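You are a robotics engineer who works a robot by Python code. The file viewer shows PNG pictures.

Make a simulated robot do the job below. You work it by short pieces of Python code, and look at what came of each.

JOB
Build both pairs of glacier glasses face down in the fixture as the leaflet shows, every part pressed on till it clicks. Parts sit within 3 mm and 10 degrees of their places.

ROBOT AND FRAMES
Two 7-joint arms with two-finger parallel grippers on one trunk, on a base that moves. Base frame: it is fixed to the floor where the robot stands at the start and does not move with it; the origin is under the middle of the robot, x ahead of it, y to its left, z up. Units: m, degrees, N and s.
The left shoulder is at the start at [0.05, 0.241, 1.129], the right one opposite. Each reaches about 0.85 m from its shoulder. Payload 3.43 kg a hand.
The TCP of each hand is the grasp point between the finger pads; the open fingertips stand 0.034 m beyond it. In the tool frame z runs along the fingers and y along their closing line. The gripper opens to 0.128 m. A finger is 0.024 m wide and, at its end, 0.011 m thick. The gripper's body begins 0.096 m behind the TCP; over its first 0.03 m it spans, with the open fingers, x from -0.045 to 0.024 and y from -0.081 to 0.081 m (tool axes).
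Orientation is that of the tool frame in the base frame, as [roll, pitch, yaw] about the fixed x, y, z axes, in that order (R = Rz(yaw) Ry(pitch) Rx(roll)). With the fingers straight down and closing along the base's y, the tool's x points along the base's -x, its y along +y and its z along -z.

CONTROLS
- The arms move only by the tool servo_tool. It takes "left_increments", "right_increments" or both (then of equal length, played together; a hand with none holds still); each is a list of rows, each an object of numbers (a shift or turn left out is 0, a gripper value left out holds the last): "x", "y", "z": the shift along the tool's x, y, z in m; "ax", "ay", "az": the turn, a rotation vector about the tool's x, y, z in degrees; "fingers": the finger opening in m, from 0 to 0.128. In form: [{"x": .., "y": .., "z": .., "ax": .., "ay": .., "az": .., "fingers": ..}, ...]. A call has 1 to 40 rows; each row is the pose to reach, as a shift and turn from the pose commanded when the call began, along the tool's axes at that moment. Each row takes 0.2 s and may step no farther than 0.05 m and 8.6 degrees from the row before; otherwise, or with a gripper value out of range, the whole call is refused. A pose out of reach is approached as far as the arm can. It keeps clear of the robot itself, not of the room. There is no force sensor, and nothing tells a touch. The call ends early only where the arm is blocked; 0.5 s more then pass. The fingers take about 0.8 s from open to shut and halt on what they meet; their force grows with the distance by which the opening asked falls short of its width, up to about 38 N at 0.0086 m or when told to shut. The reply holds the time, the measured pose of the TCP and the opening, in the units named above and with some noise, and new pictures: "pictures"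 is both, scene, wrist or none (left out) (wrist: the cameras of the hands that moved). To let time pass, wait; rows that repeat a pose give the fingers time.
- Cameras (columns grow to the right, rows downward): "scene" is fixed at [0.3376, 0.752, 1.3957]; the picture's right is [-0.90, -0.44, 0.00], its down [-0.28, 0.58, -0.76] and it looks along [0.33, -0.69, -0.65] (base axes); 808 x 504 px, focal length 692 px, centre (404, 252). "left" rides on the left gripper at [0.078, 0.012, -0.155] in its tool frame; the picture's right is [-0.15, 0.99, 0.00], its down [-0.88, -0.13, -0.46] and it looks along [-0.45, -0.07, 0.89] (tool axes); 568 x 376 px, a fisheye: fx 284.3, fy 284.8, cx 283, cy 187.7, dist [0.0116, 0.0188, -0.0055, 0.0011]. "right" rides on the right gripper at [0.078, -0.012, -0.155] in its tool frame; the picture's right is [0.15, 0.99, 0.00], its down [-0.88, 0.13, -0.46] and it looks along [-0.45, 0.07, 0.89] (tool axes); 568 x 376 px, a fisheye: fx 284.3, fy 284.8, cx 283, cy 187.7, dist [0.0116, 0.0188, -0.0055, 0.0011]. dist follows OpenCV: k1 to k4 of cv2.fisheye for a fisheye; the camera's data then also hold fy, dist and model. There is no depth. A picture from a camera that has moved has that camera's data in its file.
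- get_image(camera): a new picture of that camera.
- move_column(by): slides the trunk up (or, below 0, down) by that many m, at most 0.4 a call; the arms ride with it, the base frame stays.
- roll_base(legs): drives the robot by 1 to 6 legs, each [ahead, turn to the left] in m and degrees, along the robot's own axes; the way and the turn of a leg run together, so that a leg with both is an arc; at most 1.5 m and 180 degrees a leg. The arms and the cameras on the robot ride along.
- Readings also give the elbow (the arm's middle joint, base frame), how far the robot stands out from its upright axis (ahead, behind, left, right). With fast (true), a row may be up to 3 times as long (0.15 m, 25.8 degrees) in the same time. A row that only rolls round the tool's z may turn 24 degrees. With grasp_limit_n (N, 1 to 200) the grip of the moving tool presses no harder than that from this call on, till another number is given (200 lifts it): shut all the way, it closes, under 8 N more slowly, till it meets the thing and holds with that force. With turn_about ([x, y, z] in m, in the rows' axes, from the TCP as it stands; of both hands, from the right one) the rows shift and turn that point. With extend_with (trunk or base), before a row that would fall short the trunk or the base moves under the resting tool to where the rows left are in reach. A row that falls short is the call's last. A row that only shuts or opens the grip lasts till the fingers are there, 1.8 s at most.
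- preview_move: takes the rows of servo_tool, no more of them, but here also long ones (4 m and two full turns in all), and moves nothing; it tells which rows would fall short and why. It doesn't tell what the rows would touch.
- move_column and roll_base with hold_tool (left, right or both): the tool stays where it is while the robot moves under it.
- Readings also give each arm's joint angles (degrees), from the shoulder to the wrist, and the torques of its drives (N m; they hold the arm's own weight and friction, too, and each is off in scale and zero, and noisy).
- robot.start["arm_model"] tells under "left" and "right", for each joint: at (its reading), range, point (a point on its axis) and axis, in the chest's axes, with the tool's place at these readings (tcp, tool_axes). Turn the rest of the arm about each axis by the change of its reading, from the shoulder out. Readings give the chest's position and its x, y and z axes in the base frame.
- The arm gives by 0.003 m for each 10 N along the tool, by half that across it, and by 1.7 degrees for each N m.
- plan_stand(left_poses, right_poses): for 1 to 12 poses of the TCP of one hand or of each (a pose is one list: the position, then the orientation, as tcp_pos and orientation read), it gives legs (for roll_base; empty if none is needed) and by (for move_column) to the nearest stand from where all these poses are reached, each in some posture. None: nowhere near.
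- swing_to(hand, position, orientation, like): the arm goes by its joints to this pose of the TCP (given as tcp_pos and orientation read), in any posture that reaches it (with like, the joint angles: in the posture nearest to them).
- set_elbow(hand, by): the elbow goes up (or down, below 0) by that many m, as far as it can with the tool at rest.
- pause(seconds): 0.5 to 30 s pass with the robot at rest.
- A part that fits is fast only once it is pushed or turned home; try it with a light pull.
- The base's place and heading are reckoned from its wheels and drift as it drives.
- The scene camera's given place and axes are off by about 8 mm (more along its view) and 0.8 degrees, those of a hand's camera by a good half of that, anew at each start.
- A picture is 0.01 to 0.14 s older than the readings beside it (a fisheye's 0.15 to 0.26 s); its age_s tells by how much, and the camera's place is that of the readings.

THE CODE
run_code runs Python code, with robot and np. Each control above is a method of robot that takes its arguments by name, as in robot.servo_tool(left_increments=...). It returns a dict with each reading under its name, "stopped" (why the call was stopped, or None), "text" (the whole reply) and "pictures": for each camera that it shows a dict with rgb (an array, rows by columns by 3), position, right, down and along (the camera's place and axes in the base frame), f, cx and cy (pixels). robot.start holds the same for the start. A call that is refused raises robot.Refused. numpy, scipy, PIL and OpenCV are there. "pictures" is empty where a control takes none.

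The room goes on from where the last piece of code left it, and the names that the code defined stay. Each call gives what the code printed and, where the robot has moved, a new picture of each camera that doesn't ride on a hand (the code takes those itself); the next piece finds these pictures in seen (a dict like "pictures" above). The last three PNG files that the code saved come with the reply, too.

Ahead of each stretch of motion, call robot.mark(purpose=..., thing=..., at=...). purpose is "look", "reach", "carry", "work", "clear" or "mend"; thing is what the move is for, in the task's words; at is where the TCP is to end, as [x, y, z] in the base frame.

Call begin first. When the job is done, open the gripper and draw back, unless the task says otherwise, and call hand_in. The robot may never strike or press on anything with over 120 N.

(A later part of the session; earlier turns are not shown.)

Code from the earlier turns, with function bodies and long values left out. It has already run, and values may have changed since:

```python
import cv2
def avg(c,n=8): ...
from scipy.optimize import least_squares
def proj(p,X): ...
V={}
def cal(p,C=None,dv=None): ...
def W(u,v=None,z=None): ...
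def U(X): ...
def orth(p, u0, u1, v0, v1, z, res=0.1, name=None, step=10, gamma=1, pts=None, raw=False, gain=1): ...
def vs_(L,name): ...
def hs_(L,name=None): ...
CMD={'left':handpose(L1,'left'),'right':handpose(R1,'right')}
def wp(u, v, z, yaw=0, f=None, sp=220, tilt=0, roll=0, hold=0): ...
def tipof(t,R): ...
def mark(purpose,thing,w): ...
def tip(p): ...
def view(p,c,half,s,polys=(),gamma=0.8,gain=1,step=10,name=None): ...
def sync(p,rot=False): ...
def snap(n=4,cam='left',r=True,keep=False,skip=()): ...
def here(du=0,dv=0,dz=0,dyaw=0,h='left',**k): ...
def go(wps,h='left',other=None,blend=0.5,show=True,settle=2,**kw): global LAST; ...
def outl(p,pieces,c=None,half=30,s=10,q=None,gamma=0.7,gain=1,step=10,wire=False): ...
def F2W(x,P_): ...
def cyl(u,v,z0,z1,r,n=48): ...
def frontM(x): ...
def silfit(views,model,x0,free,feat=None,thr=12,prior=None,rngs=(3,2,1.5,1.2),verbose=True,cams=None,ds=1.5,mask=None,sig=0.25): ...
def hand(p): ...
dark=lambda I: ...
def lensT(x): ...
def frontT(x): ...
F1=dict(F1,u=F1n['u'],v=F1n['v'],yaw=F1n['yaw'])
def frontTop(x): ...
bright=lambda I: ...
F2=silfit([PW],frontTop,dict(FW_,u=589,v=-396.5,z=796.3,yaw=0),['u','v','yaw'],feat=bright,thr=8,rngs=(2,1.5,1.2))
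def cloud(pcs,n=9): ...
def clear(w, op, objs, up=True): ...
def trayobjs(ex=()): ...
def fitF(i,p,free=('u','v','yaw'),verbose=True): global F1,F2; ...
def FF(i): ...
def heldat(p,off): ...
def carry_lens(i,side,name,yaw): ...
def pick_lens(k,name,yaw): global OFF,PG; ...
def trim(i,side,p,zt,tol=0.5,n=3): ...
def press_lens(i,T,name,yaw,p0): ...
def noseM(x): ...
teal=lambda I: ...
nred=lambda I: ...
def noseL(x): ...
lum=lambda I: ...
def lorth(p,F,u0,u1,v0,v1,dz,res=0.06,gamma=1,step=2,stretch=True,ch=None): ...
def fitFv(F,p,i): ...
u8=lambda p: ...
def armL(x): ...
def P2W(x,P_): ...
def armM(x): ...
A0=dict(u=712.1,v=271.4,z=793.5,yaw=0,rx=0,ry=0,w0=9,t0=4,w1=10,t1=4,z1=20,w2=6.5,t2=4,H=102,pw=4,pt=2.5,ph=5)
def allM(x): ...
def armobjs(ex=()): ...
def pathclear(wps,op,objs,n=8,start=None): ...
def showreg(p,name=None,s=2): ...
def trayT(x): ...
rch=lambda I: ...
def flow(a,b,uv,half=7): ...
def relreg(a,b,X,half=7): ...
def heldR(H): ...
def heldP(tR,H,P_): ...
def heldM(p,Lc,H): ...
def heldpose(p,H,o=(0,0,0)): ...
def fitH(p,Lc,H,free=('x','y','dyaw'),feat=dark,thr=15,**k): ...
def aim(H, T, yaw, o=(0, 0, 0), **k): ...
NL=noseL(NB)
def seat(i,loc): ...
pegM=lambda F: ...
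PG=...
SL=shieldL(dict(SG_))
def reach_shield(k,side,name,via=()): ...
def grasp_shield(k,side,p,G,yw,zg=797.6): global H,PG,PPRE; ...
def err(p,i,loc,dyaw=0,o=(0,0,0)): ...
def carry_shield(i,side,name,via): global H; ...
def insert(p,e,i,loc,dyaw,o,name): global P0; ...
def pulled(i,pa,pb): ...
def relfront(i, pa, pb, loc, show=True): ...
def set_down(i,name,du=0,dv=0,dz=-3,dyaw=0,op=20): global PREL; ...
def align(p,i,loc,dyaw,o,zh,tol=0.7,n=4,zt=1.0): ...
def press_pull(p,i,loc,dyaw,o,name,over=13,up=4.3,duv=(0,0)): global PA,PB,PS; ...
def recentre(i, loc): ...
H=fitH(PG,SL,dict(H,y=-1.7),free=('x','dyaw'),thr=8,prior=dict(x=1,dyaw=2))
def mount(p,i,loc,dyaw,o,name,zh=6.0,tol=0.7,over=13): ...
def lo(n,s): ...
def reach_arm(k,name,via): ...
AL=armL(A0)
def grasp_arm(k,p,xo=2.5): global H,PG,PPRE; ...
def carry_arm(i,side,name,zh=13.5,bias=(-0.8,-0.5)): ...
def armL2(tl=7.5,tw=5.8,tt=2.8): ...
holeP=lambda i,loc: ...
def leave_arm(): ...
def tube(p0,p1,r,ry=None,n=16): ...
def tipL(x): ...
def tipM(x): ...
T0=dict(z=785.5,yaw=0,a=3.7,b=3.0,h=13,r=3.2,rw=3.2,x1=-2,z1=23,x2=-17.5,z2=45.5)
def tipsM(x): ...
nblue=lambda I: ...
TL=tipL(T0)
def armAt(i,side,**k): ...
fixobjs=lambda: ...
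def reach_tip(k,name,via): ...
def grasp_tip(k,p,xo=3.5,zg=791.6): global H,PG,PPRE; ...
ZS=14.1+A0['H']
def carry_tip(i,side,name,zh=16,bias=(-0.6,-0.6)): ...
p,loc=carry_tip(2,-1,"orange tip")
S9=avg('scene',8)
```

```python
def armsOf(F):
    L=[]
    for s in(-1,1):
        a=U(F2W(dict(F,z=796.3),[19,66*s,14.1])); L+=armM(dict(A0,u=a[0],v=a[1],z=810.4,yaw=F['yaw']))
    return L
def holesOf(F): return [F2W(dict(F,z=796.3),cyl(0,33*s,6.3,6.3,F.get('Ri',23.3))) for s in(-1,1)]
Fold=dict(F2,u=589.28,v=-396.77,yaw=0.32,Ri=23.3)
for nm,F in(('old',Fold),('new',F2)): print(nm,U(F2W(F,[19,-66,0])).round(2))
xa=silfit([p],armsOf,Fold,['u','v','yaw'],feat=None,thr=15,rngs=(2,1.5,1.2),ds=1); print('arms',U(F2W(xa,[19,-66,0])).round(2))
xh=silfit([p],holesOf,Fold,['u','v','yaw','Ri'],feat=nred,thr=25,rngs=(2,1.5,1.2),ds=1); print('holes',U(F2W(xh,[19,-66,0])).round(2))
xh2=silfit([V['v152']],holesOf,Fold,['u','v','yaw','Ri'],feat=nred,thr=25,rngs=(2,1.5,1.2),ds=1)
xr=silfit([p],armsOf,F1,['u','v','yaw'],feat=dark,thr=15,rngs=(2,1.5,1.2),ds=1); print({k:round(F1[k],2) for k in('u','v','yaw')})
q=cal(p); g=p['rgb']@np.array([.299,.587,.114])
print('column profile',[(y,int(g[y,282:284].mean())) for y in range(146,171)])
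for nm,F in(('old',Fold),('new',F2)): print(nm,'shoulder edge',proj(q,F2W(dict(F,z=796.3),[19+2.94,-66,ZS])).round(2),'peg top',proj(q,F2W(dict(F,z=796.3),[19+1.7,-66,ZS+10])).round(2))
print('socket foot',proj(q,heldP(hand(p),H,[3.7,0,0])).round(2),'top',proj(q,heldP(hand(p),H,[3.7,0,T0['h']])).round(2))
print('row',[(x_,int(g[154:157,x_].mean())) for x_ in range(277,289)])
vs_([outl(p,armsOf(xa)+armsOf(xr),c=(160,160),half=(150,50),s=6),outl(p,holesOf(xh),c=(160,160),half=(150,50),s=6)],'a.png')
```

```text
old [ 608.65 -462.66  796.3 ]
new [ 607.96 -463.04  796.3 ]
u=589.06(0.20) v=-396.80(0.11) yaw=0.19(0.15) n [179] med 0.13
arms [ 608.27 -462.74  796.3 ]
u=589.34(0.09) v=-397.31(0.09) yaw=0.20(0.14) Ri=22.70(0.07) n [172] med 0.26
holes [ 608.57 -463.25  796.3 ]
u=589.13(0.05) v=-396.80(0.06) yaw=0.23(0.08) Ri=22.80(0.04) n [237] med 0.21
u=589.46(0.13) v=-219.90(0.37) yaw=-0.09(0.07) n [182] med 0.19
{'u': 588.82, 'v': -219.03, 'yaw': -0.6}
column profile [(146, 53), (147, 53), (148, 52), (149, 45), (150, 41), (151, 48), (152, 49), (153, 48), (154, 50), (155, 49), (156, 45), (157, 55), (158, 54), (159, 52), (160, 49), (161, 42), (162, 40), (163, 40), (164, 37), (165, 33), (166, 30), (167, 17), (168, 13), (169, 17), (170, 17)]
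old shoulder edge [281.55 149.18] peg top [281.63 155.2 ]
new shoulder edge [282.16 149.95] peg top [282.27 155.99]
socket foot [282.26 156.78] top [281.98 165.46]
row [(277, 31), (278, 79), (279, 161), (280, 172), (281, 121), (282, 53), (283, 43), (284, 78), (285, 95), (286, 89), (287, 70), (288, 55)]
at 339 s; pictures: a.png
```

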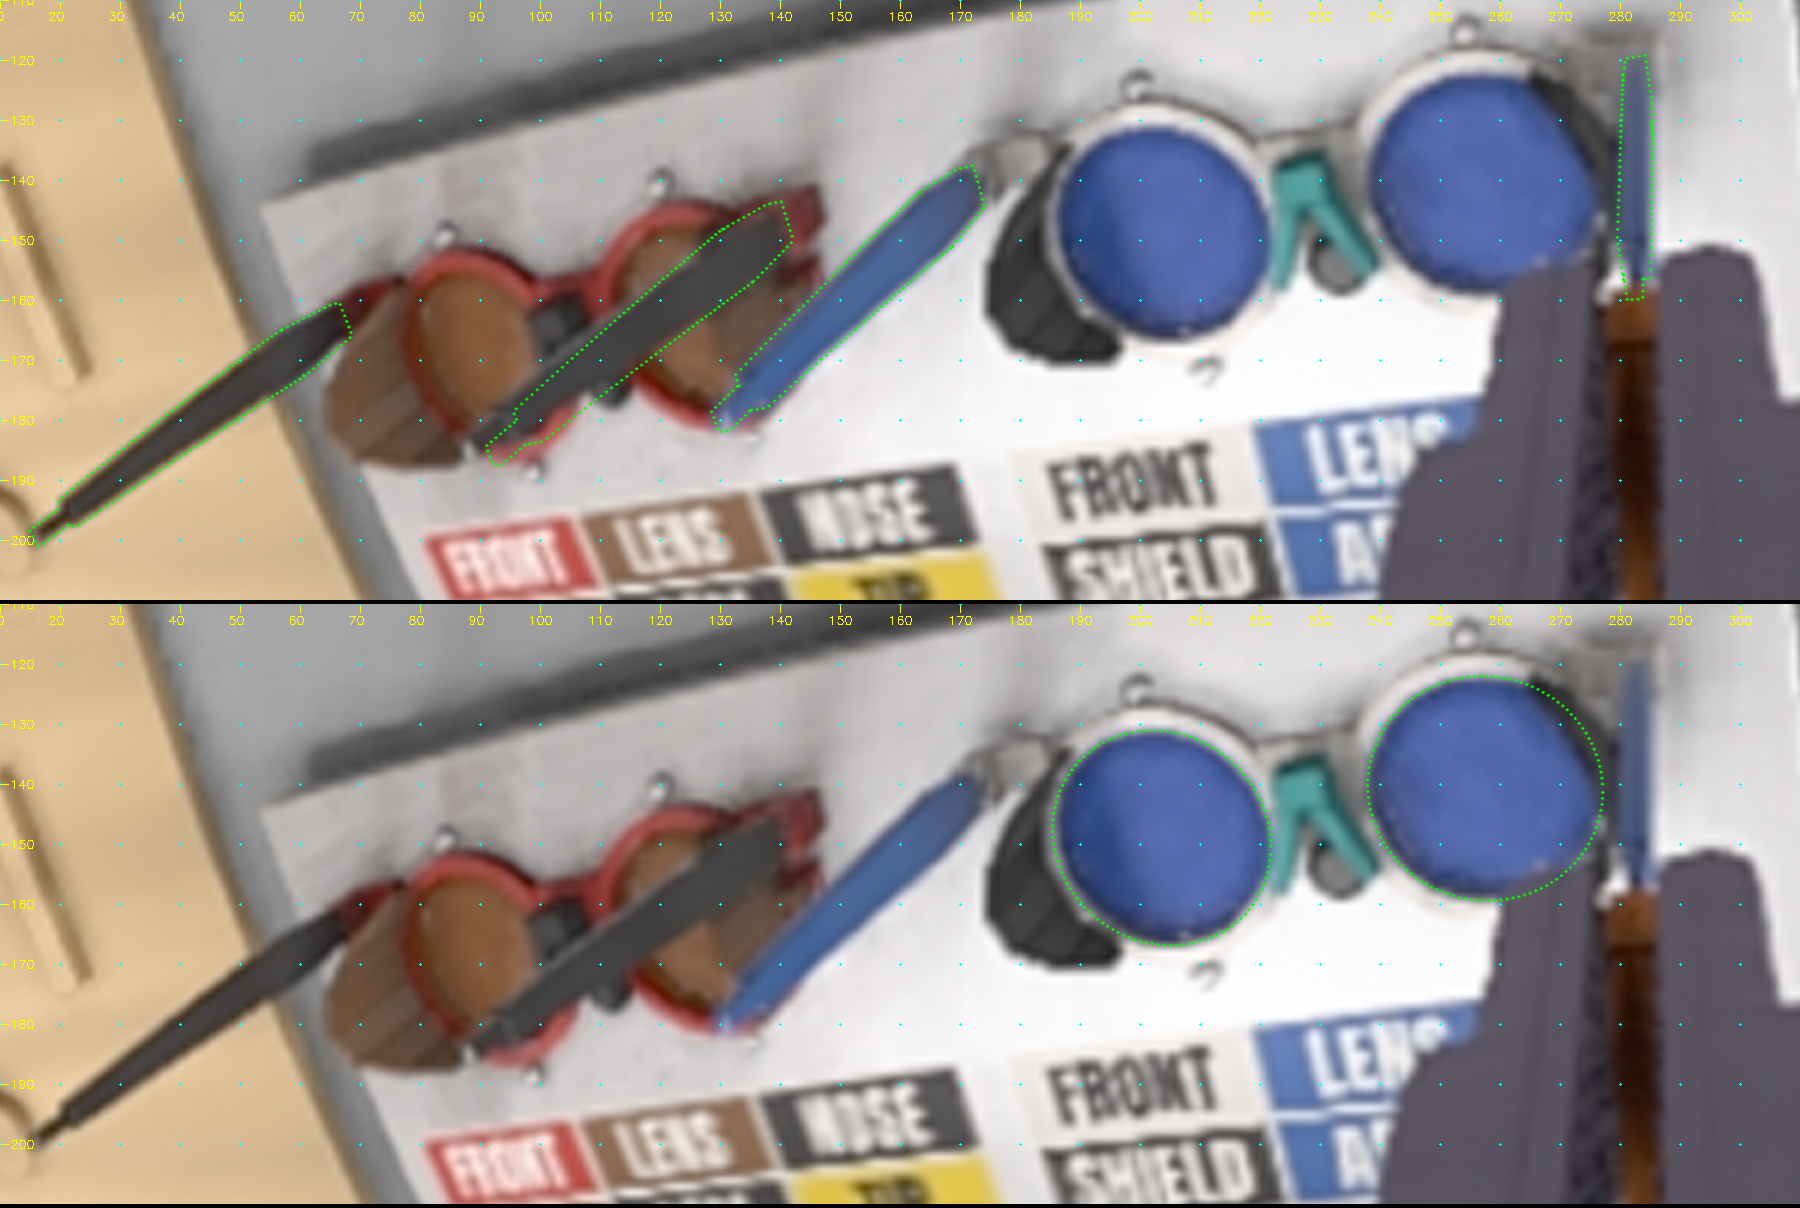

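```python
F2.update(u=589.25,v=-397.2,yaw=0.27)
M=armsOf(F1)+armsOf(F2)
hs_([outl(S9,M,c=(490,120),half=(45,85),s=7),view(S9,(490,120),(45,85),7)],'a.png')
for i,s in((1,1),(1,-1),(2,1),(2,-1)):
    x=silfit([p,S9],armM,armAt(i,s,rx=0,ry=0),['rx','ry'],feat=None,thr=15,rngs=(3,2,1.5,1.2),ds=1)
vs_([outl(p,M,c=(110,170),half=(100,40),s=9)],'b.png')
```

```text
rx=-0.41(0.33) ry=0.03(0.09) n [135, 137] med 0.27
rx=2.03(0.35) ry=2.82(0.11) n [87, 124] med 0.32
rx=0.34(0.16) ry=0.42(0.08) n [121, 122] med 0.24
rx=-0.16(0.08) ry=0.42(0.10) n [58, 117] med 0.23
at 339 s; pictures: a.png, b.png
```

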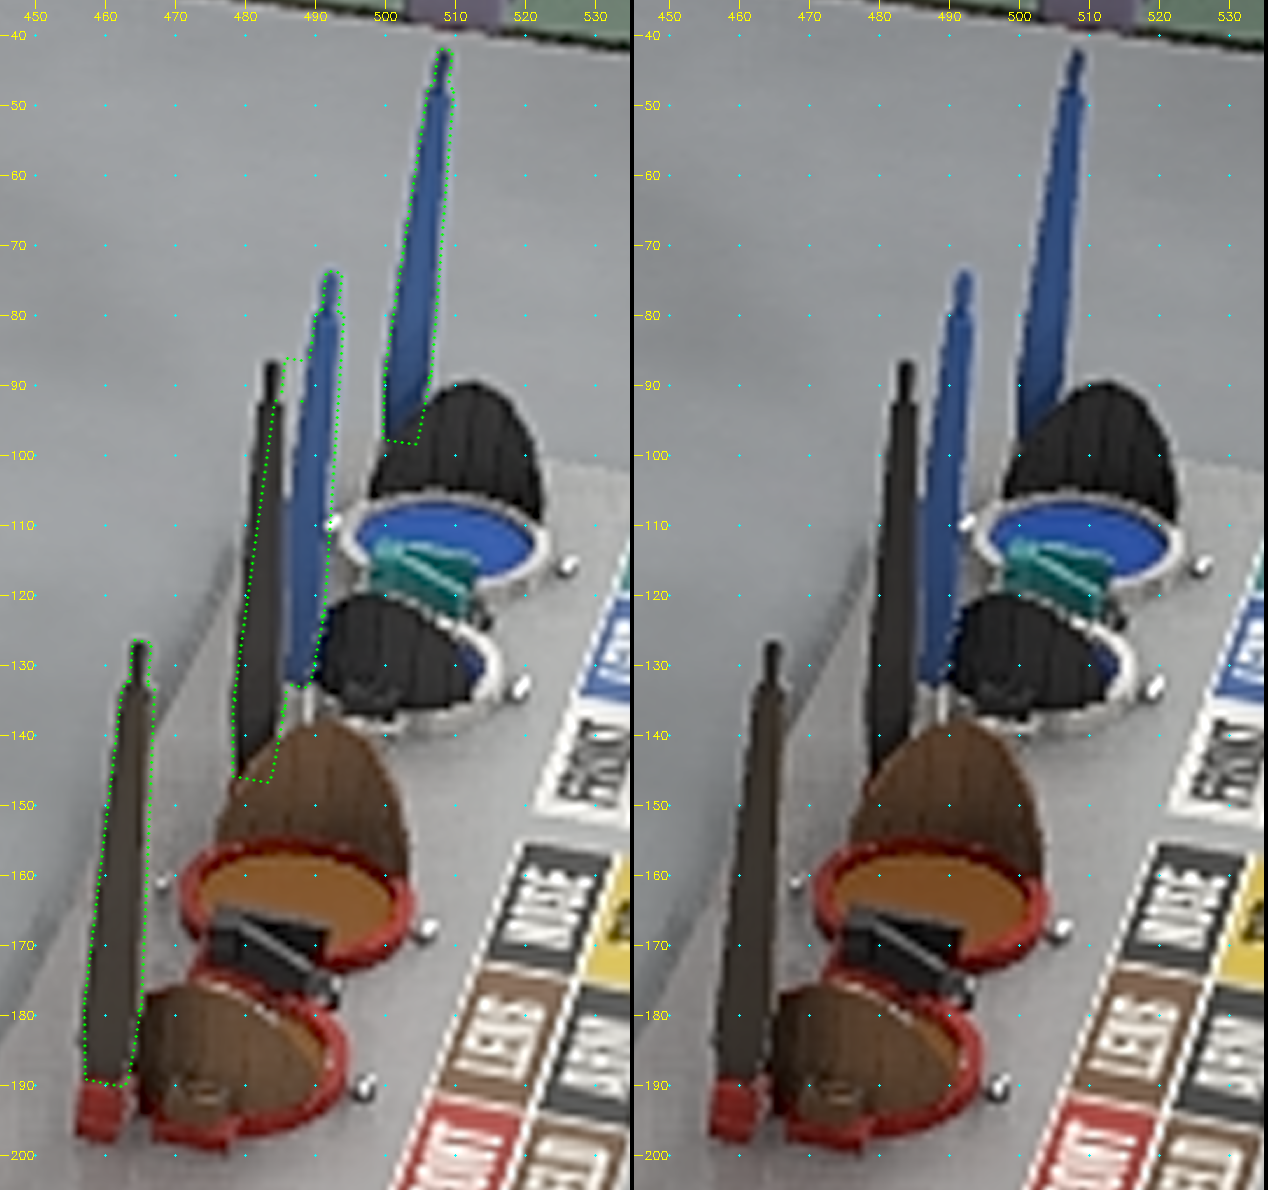

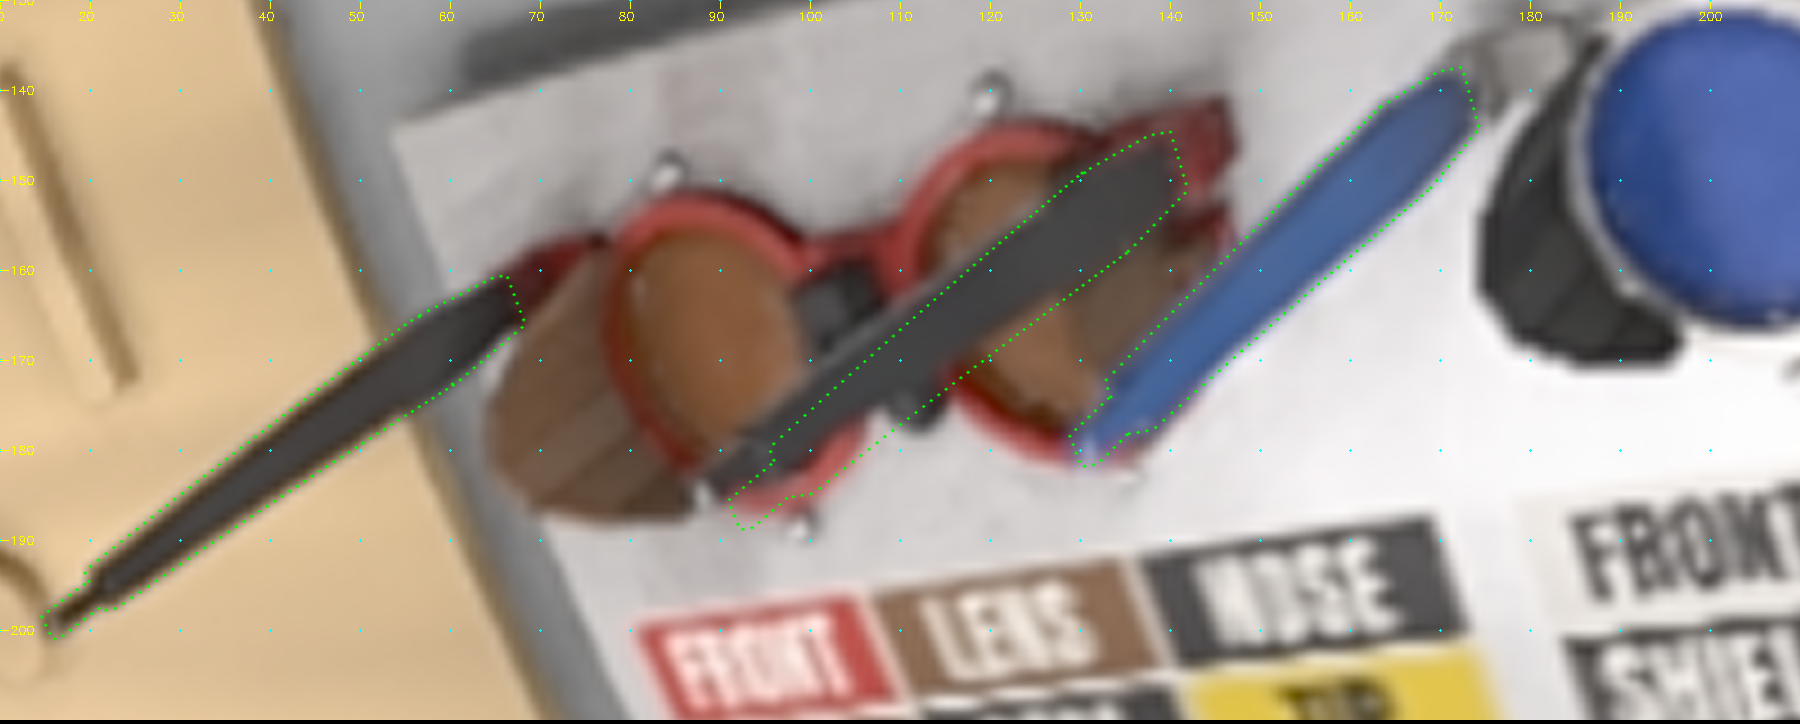

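```python
L=[]
Fh={'v166':(589.95,-219.70,-0.36),'v169':(589.95,-219.70,-0.36),'v170':(589.75,-220.17,-0.79),'v171':(589.8,-220.1,-0.8),'v172':(590,-220.6,-0.8),'v173':(588.84,-219.02,-0.55),'v174':(588.82,-219.03,-0.6)}
for n,(a,b,c) in Fh.items():
    F=dict(F1,u=a,v=b,yaw=c); h=U(F2W(dict(F,z=796.3),[19,-66,14.1])); x0=dict(A0,u=h[0],v=h[1],z=810.4,yaw=c,rx=0,ry=0)
    print(n,end=' '); x=silfit([V[n]],armM,x0,['rx','ry'],feat=dark,thr=12,rngs=(6,4,3,2,1.2),ds=1,prior=dict(rx=1.5,ry=4))
    L.append(outl(V[n],armM(x0),half=(55,60),s=4,gamma=0.6))
vs_([hs_(L[:4]),hs_(L[4:])],'a.png')
```

```text
v166 rx=0.90(0.11) ry=0.29(0.06) n [178] med 0.15
v169 rx=1.13(0.11) ry=0.16(0.06) n [185] med 0.23
v170 rx=0.85(0.11) ry=0.72(0.06) n [190] med 0.22
v171 rx=1.02(0.13) ry=1.28(0.07) n [191] med 0.27
v172 rx=2.20(0.12) ry=0.09(0.06) n [192] med 0.43
v173 rx=-0.87(0.11) ry=2.88(0.07) n [189] med 0.23
v174 rx=-1.06(0.11) ry=2.36(0.07) n [193] med 0.17
at 339 s; pictures: a.png
```

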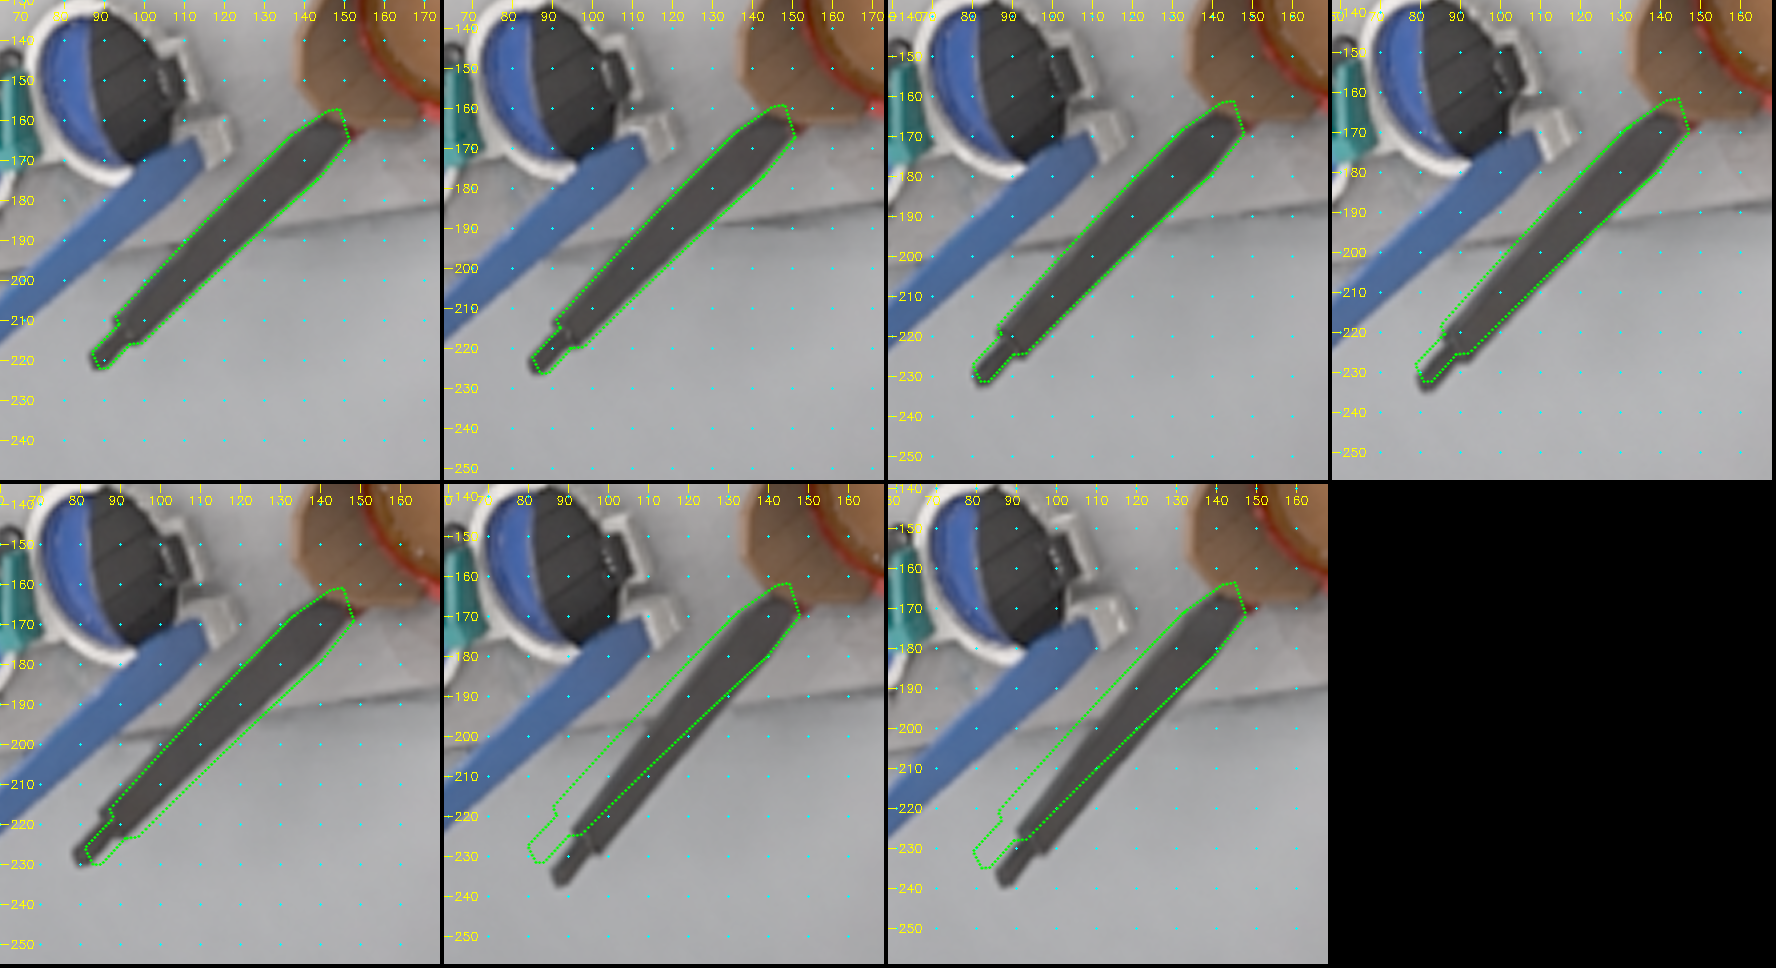

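```python
L=[]
for n in ['v147','v148','v149','v150','v151','v152','v156','v162','v166','v174']:
    F=fitFv(dict(F2,u=589.1,v=-397.3,yaw=0.5),V[n],2) if n<'v153' else dict(F2,u=589.28,v=-396.77,yaw=0.32)
    s=-1 if n<'v166' else 1
    h=U(F2W(dict(F,z=796.3),[19,66*s,14.1])); x0=dict(A0,u=h[0],v=h[1],z=810.4,yaw=F['yaw'],rx=0,ry=0)
    print(n,s,end=' ')
    try: x=silfit([V[n]],armM,x0,['rx','ry'],feat=lum,thr=12,rngs=(6,4,3,2,1.2),ds=1,prior=dict(rx=1.5,ry=4))
    except Exception as e: print(e)
    L.append(outl(V[n],armM(x0),half=(48,55),s=4,gamma=0.8))
vs_([hs_(L[:5]),hs_(L[5:])],'a.png')
```

```text
v147 -1 rx=0.29(0.11) ry=0.32(0.06) n [179] med 0.11
v148 -1 rx=0.42(0.12) ry=0.44(0.06) n [182] med 0.11
v149 -1 rx=0.35(0.11) ry=0.79(0.06) n [191] med 0.11
v150 -1 rx=0.49(0.11) ry=1.27(0.06) n [197] med 0.18
v151 -1 rx=0.40(0.11) ry=0.32(0.06) n [188] med 0.10
v152 -1 rx=0.48(0.13) ry=0.32(0.07) n [194] med 0.12
v156 -1 rx=0.46(0.18) ry=0.25(0.08) n [177] med 0.11
v162 -1 rx=0.35(0.18) ry=0.32(0.08) n [187] med 0.11
v166 1 rx=0.32(0.18) ry=0.43(0.08) n [175] med 0.18
v174 1 rx=0.47(0.18) ry=0.39(0.08) n [187] med 0.18
at 339 s; pictures: a.png
```

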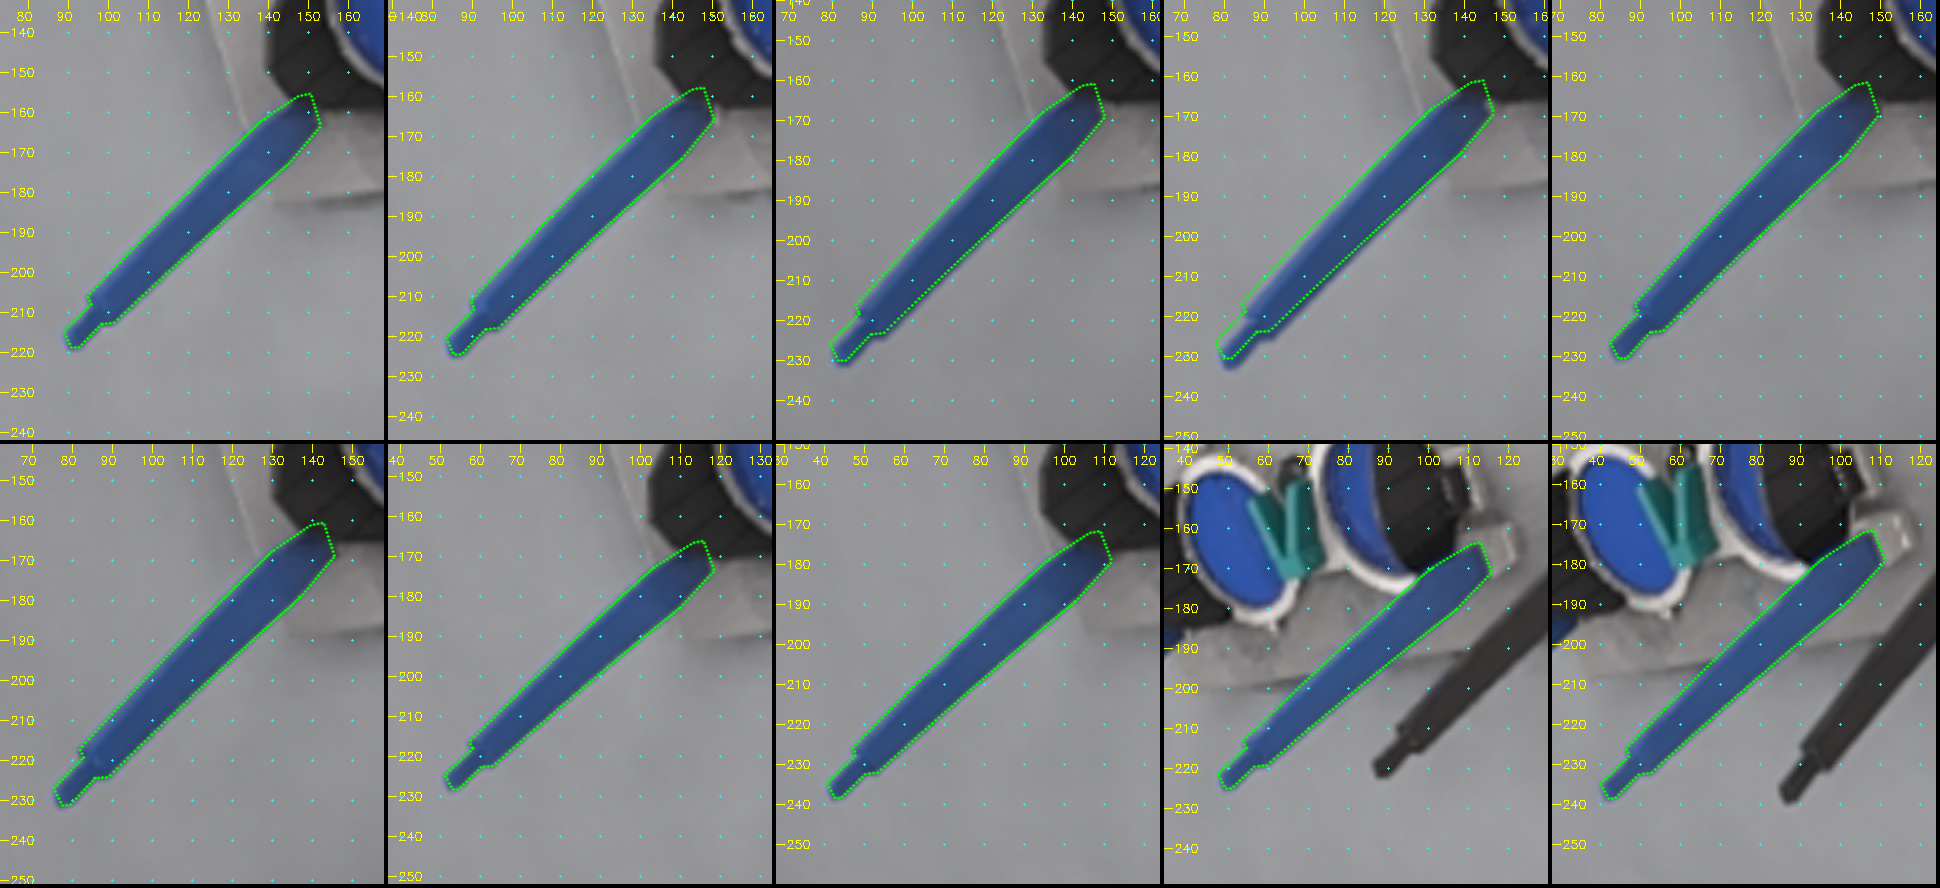

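```python
pairs=[('k2','v100','v101',2),('k1','v109','v110',2),('b1','v120','v121',1),('b2','v129','v130',1),('aWR','v140','v141',2),('aWL','v150','v151',2),('aRR','v160','v161',1),('aRL','v171','v172',1),('aRL set','v173','v174',1)]
rows=[]
for nm,a,b,i in pairs:
    F=dict(FF(i),z=796.3); rows.append(hs_([orth(V[n],F['u']-40,F['u']+40,F['v']-78,F['v']+78,802.6,res=0.36,step=0,gamma=0.8) for n in(a,b)]))
vs_([hs_(rows[j:j+2]) for j in range(0,9,2)],'a.png')
```

```text
at 339 s; pictures: a.png
```

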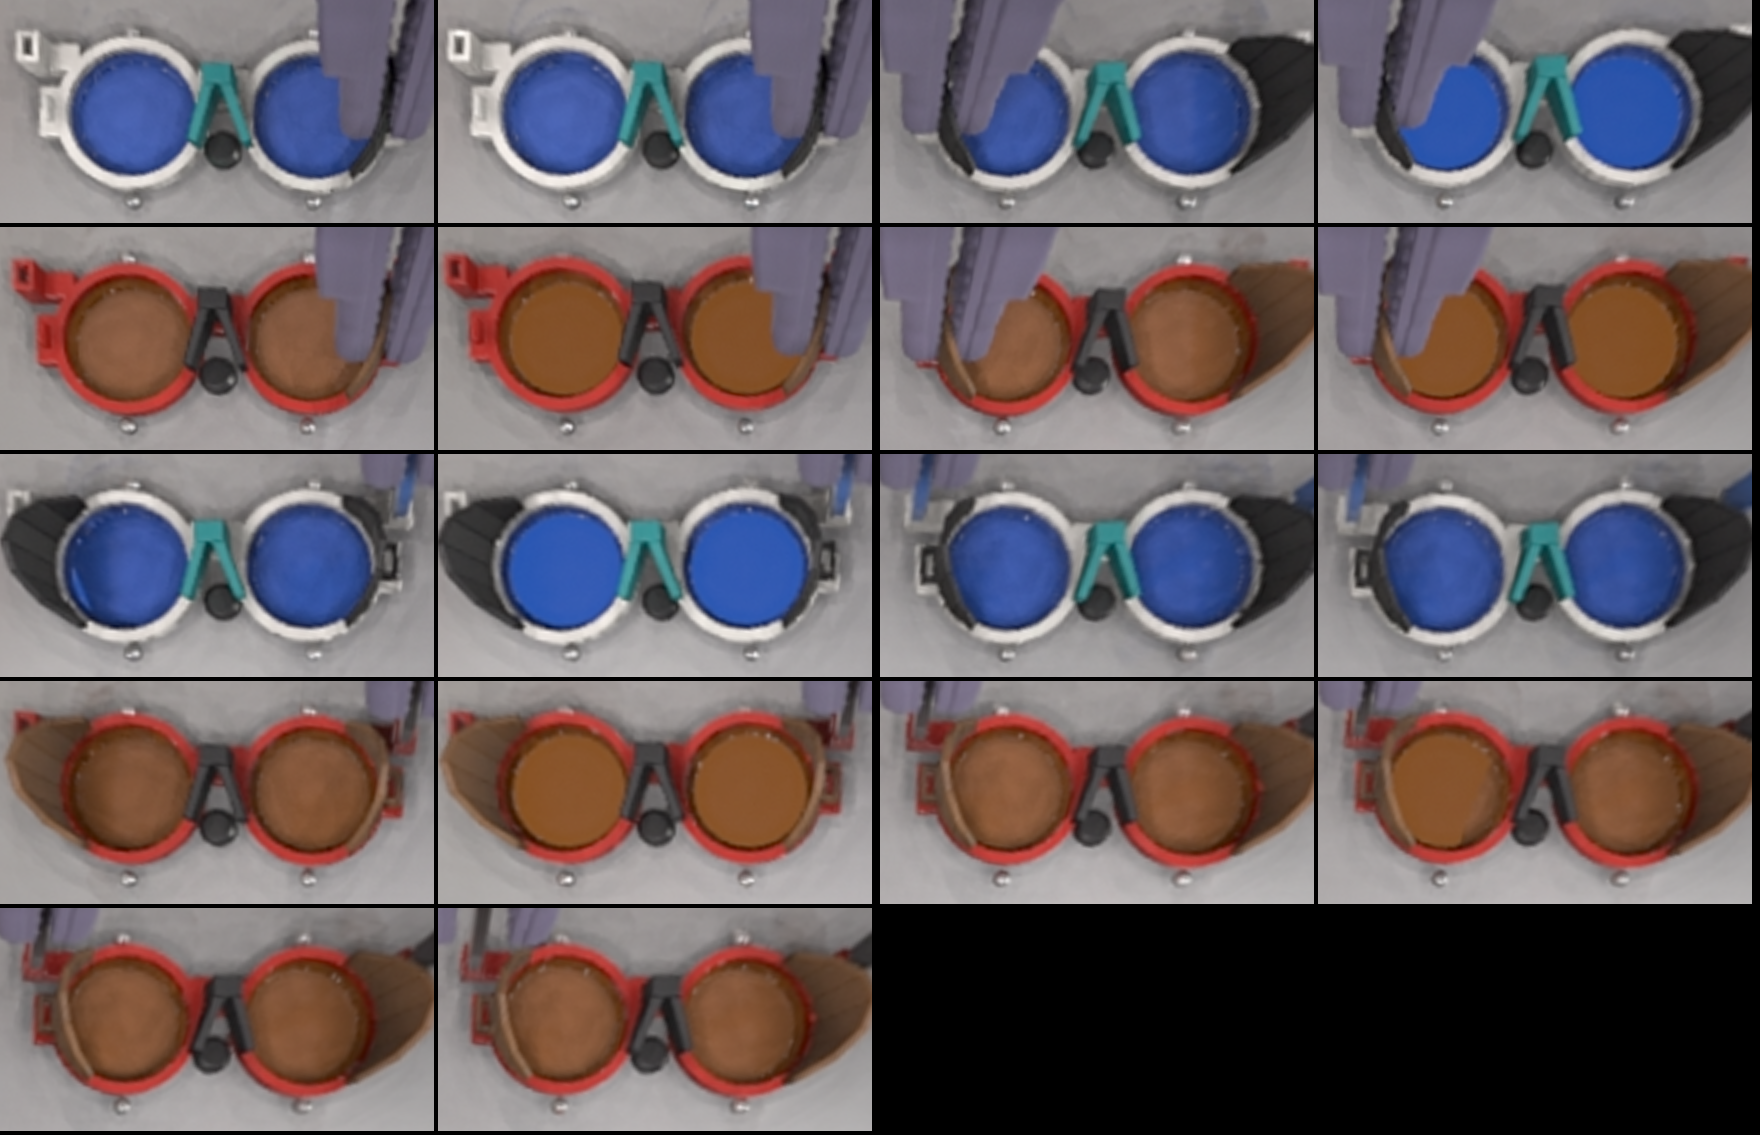

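```python
def dense(a,b,c,half,s=6):
    A,B=V[a],V[b]; ia=view(A,c,half,s,step=0,gamma=0.8); ib=view(B,c,half,s,step=0,gamma=0.8)
    ga,gb=[cv2.cvtColor(i_,cv2.COLOR_RGB2GRAY) for i_ in(ia,ib)]; return np.dstack([ga,gb,gb])
def pshift(a,b,uv,half=5):
    from scipy.ndimage import map_coordinates as mc
    ga,gb=[cv2.GaussianBlur(V[n]['rgb'].astype(np.float32)@np.float32([.299,.587,.114]),(0,0),0.6) for n in(a,b)]
    yy,xx=np.mgrid[-half:half+1,-half:half+1]; A=mc(ga,[uv[1]+yy,uv[0]+xx],order=3).ravel()
    def f(d): B=mc(gb,[uv[1]+yy+d[1],uv[0]+xx+d[0]],order=3).ravel(); return (B-B.mean())/B.std()-(A-A.mean())/A.std()
    best=min((least_squares(f,[i_,j_]) for i_ in(-1,1) for j_ in(-1.5,0.5)),key=lambda s:s.cost); return best.x.round(2).tolist(),round(float(np.sqrt(2*best.cost/A.size)),2)
for nm,a,b,i,s in [('k2','v100','v101',2,-1),('aWR','v140','v141',2,-1),('aWL','v150','v151',2,1),('aRR','v160','v161',1,-1),('aRL','v171','v172',1,1)]:
    F=fitFv(dict(FF(i),u=589,v=-397.8 if i==2 else -220,yaw=0),V[a],i); F['z']=796.3; qa,qb=cal(V[a]),cal(V[b]); print(nm,'hand move',(tip(V[b])-tip(V[a])).round(2))
    for lab,X in [('near lug',[-8,64*s,6.3] if nm!='k2' else [-20,46*s,8]),('near collar',[0,62*s,13]),('near rim -u',[-25,33*s,6.3]),('nose',[8.8,0,18]),('nose leg',[-12,-9*s,14]),('far rim -u',[-25,-33*s,6.3]),('far rim +u',[25,-33*s,6.3])]:
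        if nm=='k2' and lab=='near collar': continue
        Xw=F2W(F,X); uv=proj(qa,Xw); dz=tip(V[b])[2]-tip(V[a])[2]
        print('   %-12s'%lab,pshift(a,b,uv,4),' if only dropped',(proj(qa,Xw-[0,0,dz*1e-3])-uv).round(2),' if unmoved',(proj(qb,Xw)-uv).round(2))
vs_([hs_([dense('v100','v101',(345,150),(95,50),5),dense('v150','v151',(225,135),(85,50),5)]),hs_([dense('v140','v141',(345,125),(95,50),5),dense('v171','v172',(225,135),(85,50),5)])],'a.png')
```

```text
k2 hand move [-0.2   2.14  1.8  -0.02 -0.21  0.09]
   near lug     ([0.03, -0.11], 0.07)  if only dropped [-0.07 -0.72]  if unmoved [-2.91  0.01]
   near rim -u  ([-1.22, 0.06], 0.1)  if only dropped [-0.21 -0.64]  if unmoved [-3.06  0.08]
   nose         ([-0.41, -0.17], 0.39)  if only dropped [-0.58 -0.99]  if unmoved [-3.3  -0.29]
   nose leg     ([-0.18, 0.06], 0.13)  if only dropped [-0.67 -0.77]  if unmoved [-3.43 -0.12]
   far rim -u   ([-0.95, -0.12], 0.09)  if only dropped [-0.86 -0.57]  if unmoved [-3.43  0.01]
   far rim +u   ([-2.21, -0.1], 0.16)  if only dropped [-0.74 -0.95]  if unmoved [-3.04 -0.23]
aWR hand move [-0.55  0.47  3.35  0.05  0.01 -0.  ]
   near lug     ([-0.03, -0.02], 0.16)  if only dropped [ 0.07 -0.79]  if unmoved [-0.37 -0.11]
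   near collar  ([-0.26, -0.02], 0.54)  if only dropped [ 0.02 -0.95]  if unmoved [-0.43 -0.26]
   near rim -u  ([-0.27, -0.1], 0.07)  if only dropped [-0.4  -0.47]  if unmoved [-0.84  0.25]
   nose         ([-0.56, -0.63], 0.41)  if only dropped [-0.97 -1.02]  if unmoved [-1.47 -0.28]
   nose leg     ([-1.05, -0.34], 0.2)  if only dropped [-1.09 -0.67]  if unmoved [-1.56  0.08]
   far rim -u   ([-1.33, -0.29], 0.08)  if only dropped [-1.35 -0.43]  if unmoved [-1.78  0.31]
   far rim +u   ([-1.73, -0.74], 0.17)  if only dropped [-1.25 -1.09]  if unmoved [-1.73 -0.39]
aWL hand move [-1.77  1.27  3.64  0.04  0.19 -0.16]
   near lug     ([-0.18, -0.12], 0.15)  if only dropped [ 0.16 -0.85]  if unmoved [-1.22  1.18]
   near collar  ([0.1, -0.32], 0.24)  if only dropped [ 0.19 -1.04]  if unmoved [-1.19  1.04]
   near rim -u  ([1.21, 0.14], 0.09)  if only dropped [ 0.74 -0.66]  if unmoved [-0.59  1.42]
   nose         ([1.48, -0.11], 0.21)  if only dropped [ 1.13 -1.34]  if unmoved [-0.03  0.68]
   nose leg     ([1.43, 0.34], 0.09)  if only dropped [ 1.32 -1.04]  if unmoved [0.15 1.04]
   far rim -u   ([2.44, 0.95], 0.13)  if only dropped [ 1.57 -0.86]  if unmoved [0.42 1.13]
   far rim +u   ([1.12, 0.3], 0.23)  if only dropped [ 1.29 -1.45]  if unmoved [0.27 0.32]
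aRR hand move [ 0.61  0.74  3.6   0.11 -0.04  0.19]
   near lug     ([-0.46, 0.24], 0.1)  if only dropped [ 0.04 -0.88]  if unmoved [-0.64 -1.45]
   near collar  ([-0.36, -0.74], 0.29)  if only dropped [-0.01 -1.05]  if unmoved [-0.75 -1.62]
   near rim -u  ([-0.68, -0.37], 0.15)  if only dropped [-0.46 -0.54]  if unmoved [-1.08 -1.07]
   nose         ([0.21, -0.94], 0.24)  if only dropped [-1.05 -1.13]  if unmoved [-1.68 -1.52]
   nose leg     ([-1.18, -0.79], 0.34)  if only dropped [-1.19 -0.76]  if unmoved [-1.75 -1.18]
   far rim -u   ([-2.69, -0.97], 0.2)  if only dropped [-1.45 -0.5 ]  if unmoved [-1.87 -0.88]
   far rim +u   ([-1.54, -1.2], 0.26)  if only dropped [-1.34 -1.19]  if unmoved [-1.79 -1.44]
aRL hand move [ 0.19 -0.61  3.09 -0.07 -0.18 -0.27]
   near lug     ([0.32, 0.31], 0.1)  if only dropped [ 0.11 -0.77]  if unmoved [ 0.48 -0.88]
   near collar  ([0.16, 0.06], 0.56)  if only dropped [ 0.12 -0.93]  if unmoved [ 0.55 -1.06]
   near rim -u  ([-0.2, -0.08], 0.24)  if only dropped [ 0.59 -0.6 ]  if unmoved [ 0.94 -0.65]
   nose         ([0.45, -0.66], 0.28)  if only dropped [ 0.92 -1.18]  if unmoved [ 1.28 -1.13]
   nose leg     ([1.04, -0.16], 0.11)  if only dropped [ 1.09 -0.92]  if unmoved [ 1.4  -0.88]
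   far rim -u   ([1.63, -0.85], 0.13)  if only dropped [ 1.31 -0.77]  if unmoved [ 1.5  -0.66]
   far rim +u   ([1.21, -0.93], 0.13)  if only dropped [ 1.07 -1.26]  if unmoved [ 1.28 -1.04]
at 339 s; pictures: a.png
```

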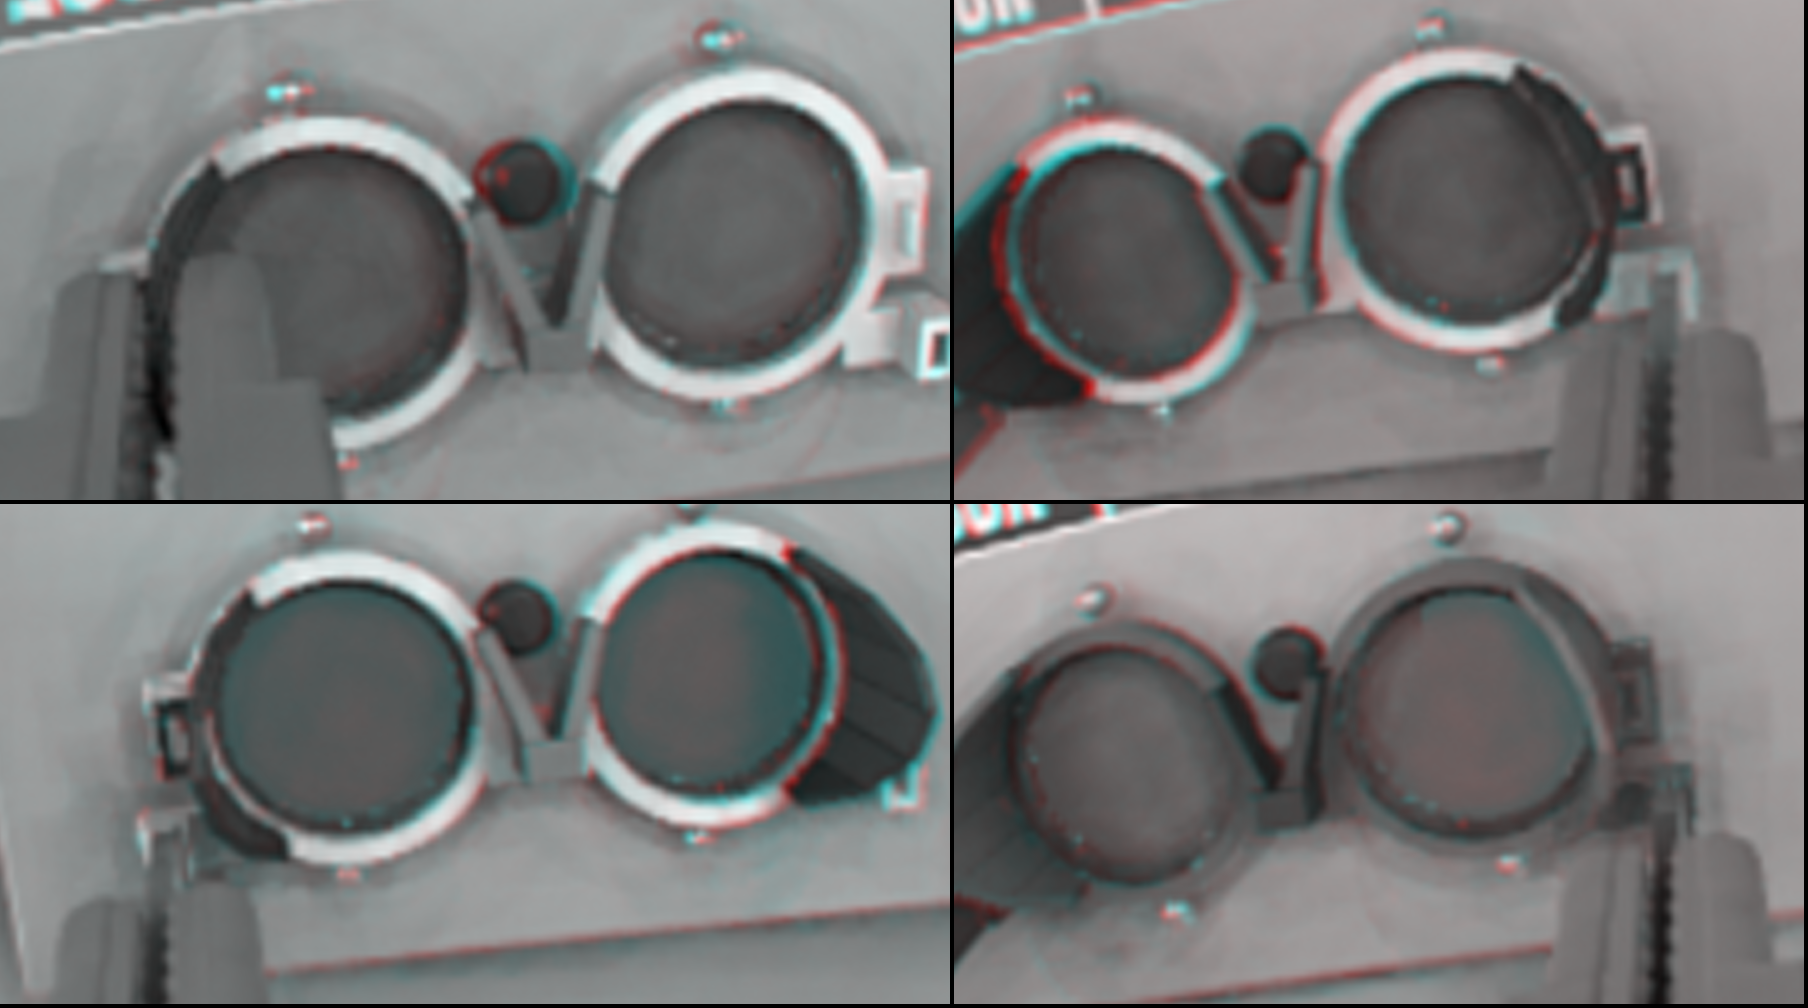

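```python
def asmL(shL=True,shR=True,arms=()):
    F0=dict(F2,u=0,v=0,z=0,yaw=0); L=[U(P_) for P_ in frontM(F0)]
    L+=[P_+[8.8,0,6.3] for P_ in NL]
    for s,on in((1,shL),(-1,shR)):
        if on: L+=[np.c_[-s*P_[:,1],s*(P_[:,0]+57.9),P_[:,2]+6.3] for P_ in SL]
    for s in arms: L+=[P_+[19,66*s,14.1] for P_ in AL]
    return L
def fit6(n,i,Lc,x0=None,mask=None):
    x0=x0 or dict(u=589.3,v=-397.5 if i==2 else -219.7,z=796.3,yaw=0,rx=0,ry=0); M=lambda x:[P2W(x,P_) for P_ in Lc]
    x=silfit([V[n]],M,x0,['u','v','yaw','z','rx','ry'],feat=None,thr=14,rngs=(4,3,2,1.5,1.2),ds=1.0,verbose=False,prior=dict(z=5))
    zz=[round(float(U(P2W(x,[0,v_,0]))[2]-796.3),1) for v_ in(60,0,-60)]
    print(n,{k:round(x[k],2) for k in('u','v','yaw','rx','ry')},'lift L,mid,R',zz); return x
print('k2'); [fit6(n,2,asmL(False,True)) for n in('v99','v100','v101','v102')]
print('k1'); [fit6(n,2,asmL()) for n in('v108','v109','v110','v111')]
print('aWR'); [fit6(n,2,asmL()) for n in('v138','v139','v140','v141','v142')]
print('aWL'); [fit6(n,2,asmL()) for n in('v148','v149','v150','v151','v152')]
print('aRR'); [fit6(n,1,asmL()) for n in('v158','v159','v160','v161','v162')]
print('aRL'); [fit6(n,1,asmL()) for n in('v169','v170','v171','v172','v173','v174')];
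```

```text
k2
v99 {'u': 589.91, 'v': -398.58, 'yaw': 0.1, 'rx': 0.91, 'ry': 1.28} lift L,mid,R [-1.2, -2.1, -3.1]
v100 {'u': 589.95, 'v': -398.68, 'yaw': 0.13, 'rx': 1.09, 'ry': 0.78} lift L,mid,R [-0.9, -2.0, -3.1]
v101 {'u': 589.06, 'v': -396.51, 'yaw': -0.64, 'rx': 0.7, 'ry': 6.26} lift L,mid,R [1.9, 1.3, 0.6]
v102 {'u': 591.1, 'v': -396.13, 'yaw': 1.28, 'rx': 1.77, 'ry': 0.17} lift L,mid,R [-1.3, -3.1, -5.0]
k1
v108 {'u': 590.14, 'v': -399.62, 'yaw': -0.36, 'rx': 0.51, 'ry': -0.42} lift L,mid,R [-0.8, -1.3, -1.9]
v109 {'u': 590.25, 'v': -399.57, 'yaw': -0.43, 'rx': 0.55, 'ry': -0.11} lift L,mid,R [-0.4, -1.0, -1.6]
v110 {'u': 590.95, 'v': -398.97, 'yaw': -0.46, 'rx': 1.12, 'ry': -0.06} lift L,mid,R [3.8, 2.6, 1.4]
v111 {'u': 590.61, 'v': -399.2, 'yaw': -0.58, 'rx': -0.09, 'ry': -0.39} lift L,mid,R [-1.7, -1.6, -1.5]
aWR
v138 {'u': 589.8, 'v': -396.79, 'yaw': 0.87, 'rx': 0.41, 'ry': -0.65} lift L,mid,R [-0.7, -1.2, -1.6]
v139 {'u': 589.58, 'v': -396.18, 'yaw': 0.92, 'rx': 1.13, 'ry': -0.56} lift L,mid,R [0.3, -0.9, -2.1]
v140 {'u': 589.59, 'v': -396.23, 'yaw': 0.95, 'rx': 1.93, 'ry': -0.14} lift L,mid,R [1.9, -0.1, -2.2]
v141 {'u': 589.09, 'v': -396.19, 'yaw': 0.95, 'rx': 0.83, 'ry': -0.56} lift L,mid,R [2.3, 1.5, 0.6]
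v142 {'u': 589.77, 'v': -396.54, 'yaw': 0.88, 'rx': 1.42, 'ry': -1.17} lift L,mid,R [-0.1, -1.6, -3.1]
aWL
v148 {'u': 589.95, 'v': -399.03, 'yaw': 0.08, 'rx': -1.42, 'ry': -0.84} lift L,mid,R [-3.7, -2.2, -0.7]
v149 {'u': 589.71, 'v': -399.85, 'yaw': 0.07, 'rx': -1.45, 'ry': -1.0} lift L,mid,R [-3.7, -2.2, -0.7]
v150 {'u': 589.57, 'v': -400.0, 'yaw': -0.22, 'rx': -2.47, 'ry': -0.42} lift L,mid,R [-4.3, -1.7, 0.9]
v151 {'u': 589.56, 'v': -398.88, 'yaw': 0.61, 'rx': -1.55, 'ry': -0.87} lift L,mid,R [-4.4, -2.8, -1.2]
v152 {'u': 590.21, 'v': -398.68, 'yaw': -0.28, 'rx': -0.96, 'ry': -1.48} lift L,mid,R [-3.4, -2.4, -1.4]
aRR
v158 {'u': 590.11, 'v': -219.86, 'yaw': 0.03, 'rx': 0.72, 'ry': 3.42} lift L,mid,R [-1.2, -2.0, -2.7]
v159 {'u': 590.26, 'v': -220.11, 'yaw': -0.19, 'rx': 1.08, 'ry': 4.56} lift L,mid,R [-0.2, -1.3, -2.4]
v160 {'u': 590.05, 'v': -220.09, 'yaw': -0.54, 'rx': -0.36, 'ry': 0.76} lift L,mid,R [0.5, 0.9, 1.3]
v161 {'u': 590.63, 'v': -220.01, 'yaw': 0.16, 'rx': 0.59, 'ry': 3.96} lift L,mid,R [1.7, 1.1, 0.4]
v162 {'u': 589.95, 'v': -219.6, 'yaw': -0.49, 'rx': -0.8, 'ry': -0.01} lift L,mid,R [-0.8, 0.1, 0.9]
aRL
v169 {'u': 590.18, 'v': -220.28, 'yaw': -0.17, 'rx': 0.44, 'ry': 3.04} lift L,mid,R [-1.4, -1.8, -2.3]
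v170 {'u': 589.85, 'v': -220.61, 'yaw': -1.21, 'rx': -0.83, 'ry': 1.94} lift L,mid,R [-2.1, -1.2, -0.3]
v171 {'u': 589.95, 'v': -220.28, 'yaw': -0.78, 'rx': 0.5, 'ry': 3.3} lift L,mid,R [-0.7, -1.2, -1.6]
v172 {'u': 589.88, 'v': -220.62, 'yaw': -1.47, 'rx': 0.2, 'ry': 1.17} lift L,mid,R [0.6, 0.4, 0.2]
v173 {'u': 588.63, 'v': -219.34, 'yaw': -1.26, 'rx': -1.02, 'ry': 0.9} lift L,mid,R [-0.9, 0.2, 1.3]
v174 {'u': 589.13, 'v': -219.34, 'yaw': -0.9, 'rx': -0.5, 'ry': 3.1} lift L,mid,R [-2.3, -1.7, -1.2]
at 339 s; pictures: none, as the robot has not moved
```

```python
S9=avg('scene',14); S9.update(cam='scene',ep=1,name='S9')
hs_([view(S9,(717.2,-11.7,790),(24,24),16,gamma=1.0),view(V['v178'],(712,-11.7,790),(24,24),16,gamma=1.0) if proj(cal(V['v178']),W(712,-11.7,790))[0]>-10 else np.zeros((10,10,3),np.uint8)],'a.png'); print(proj(cal(V['v178']),W(717,-11.7,790)))
```

```text
[  0.3913 112.4293]
at 339 s; pictures: a.png
```

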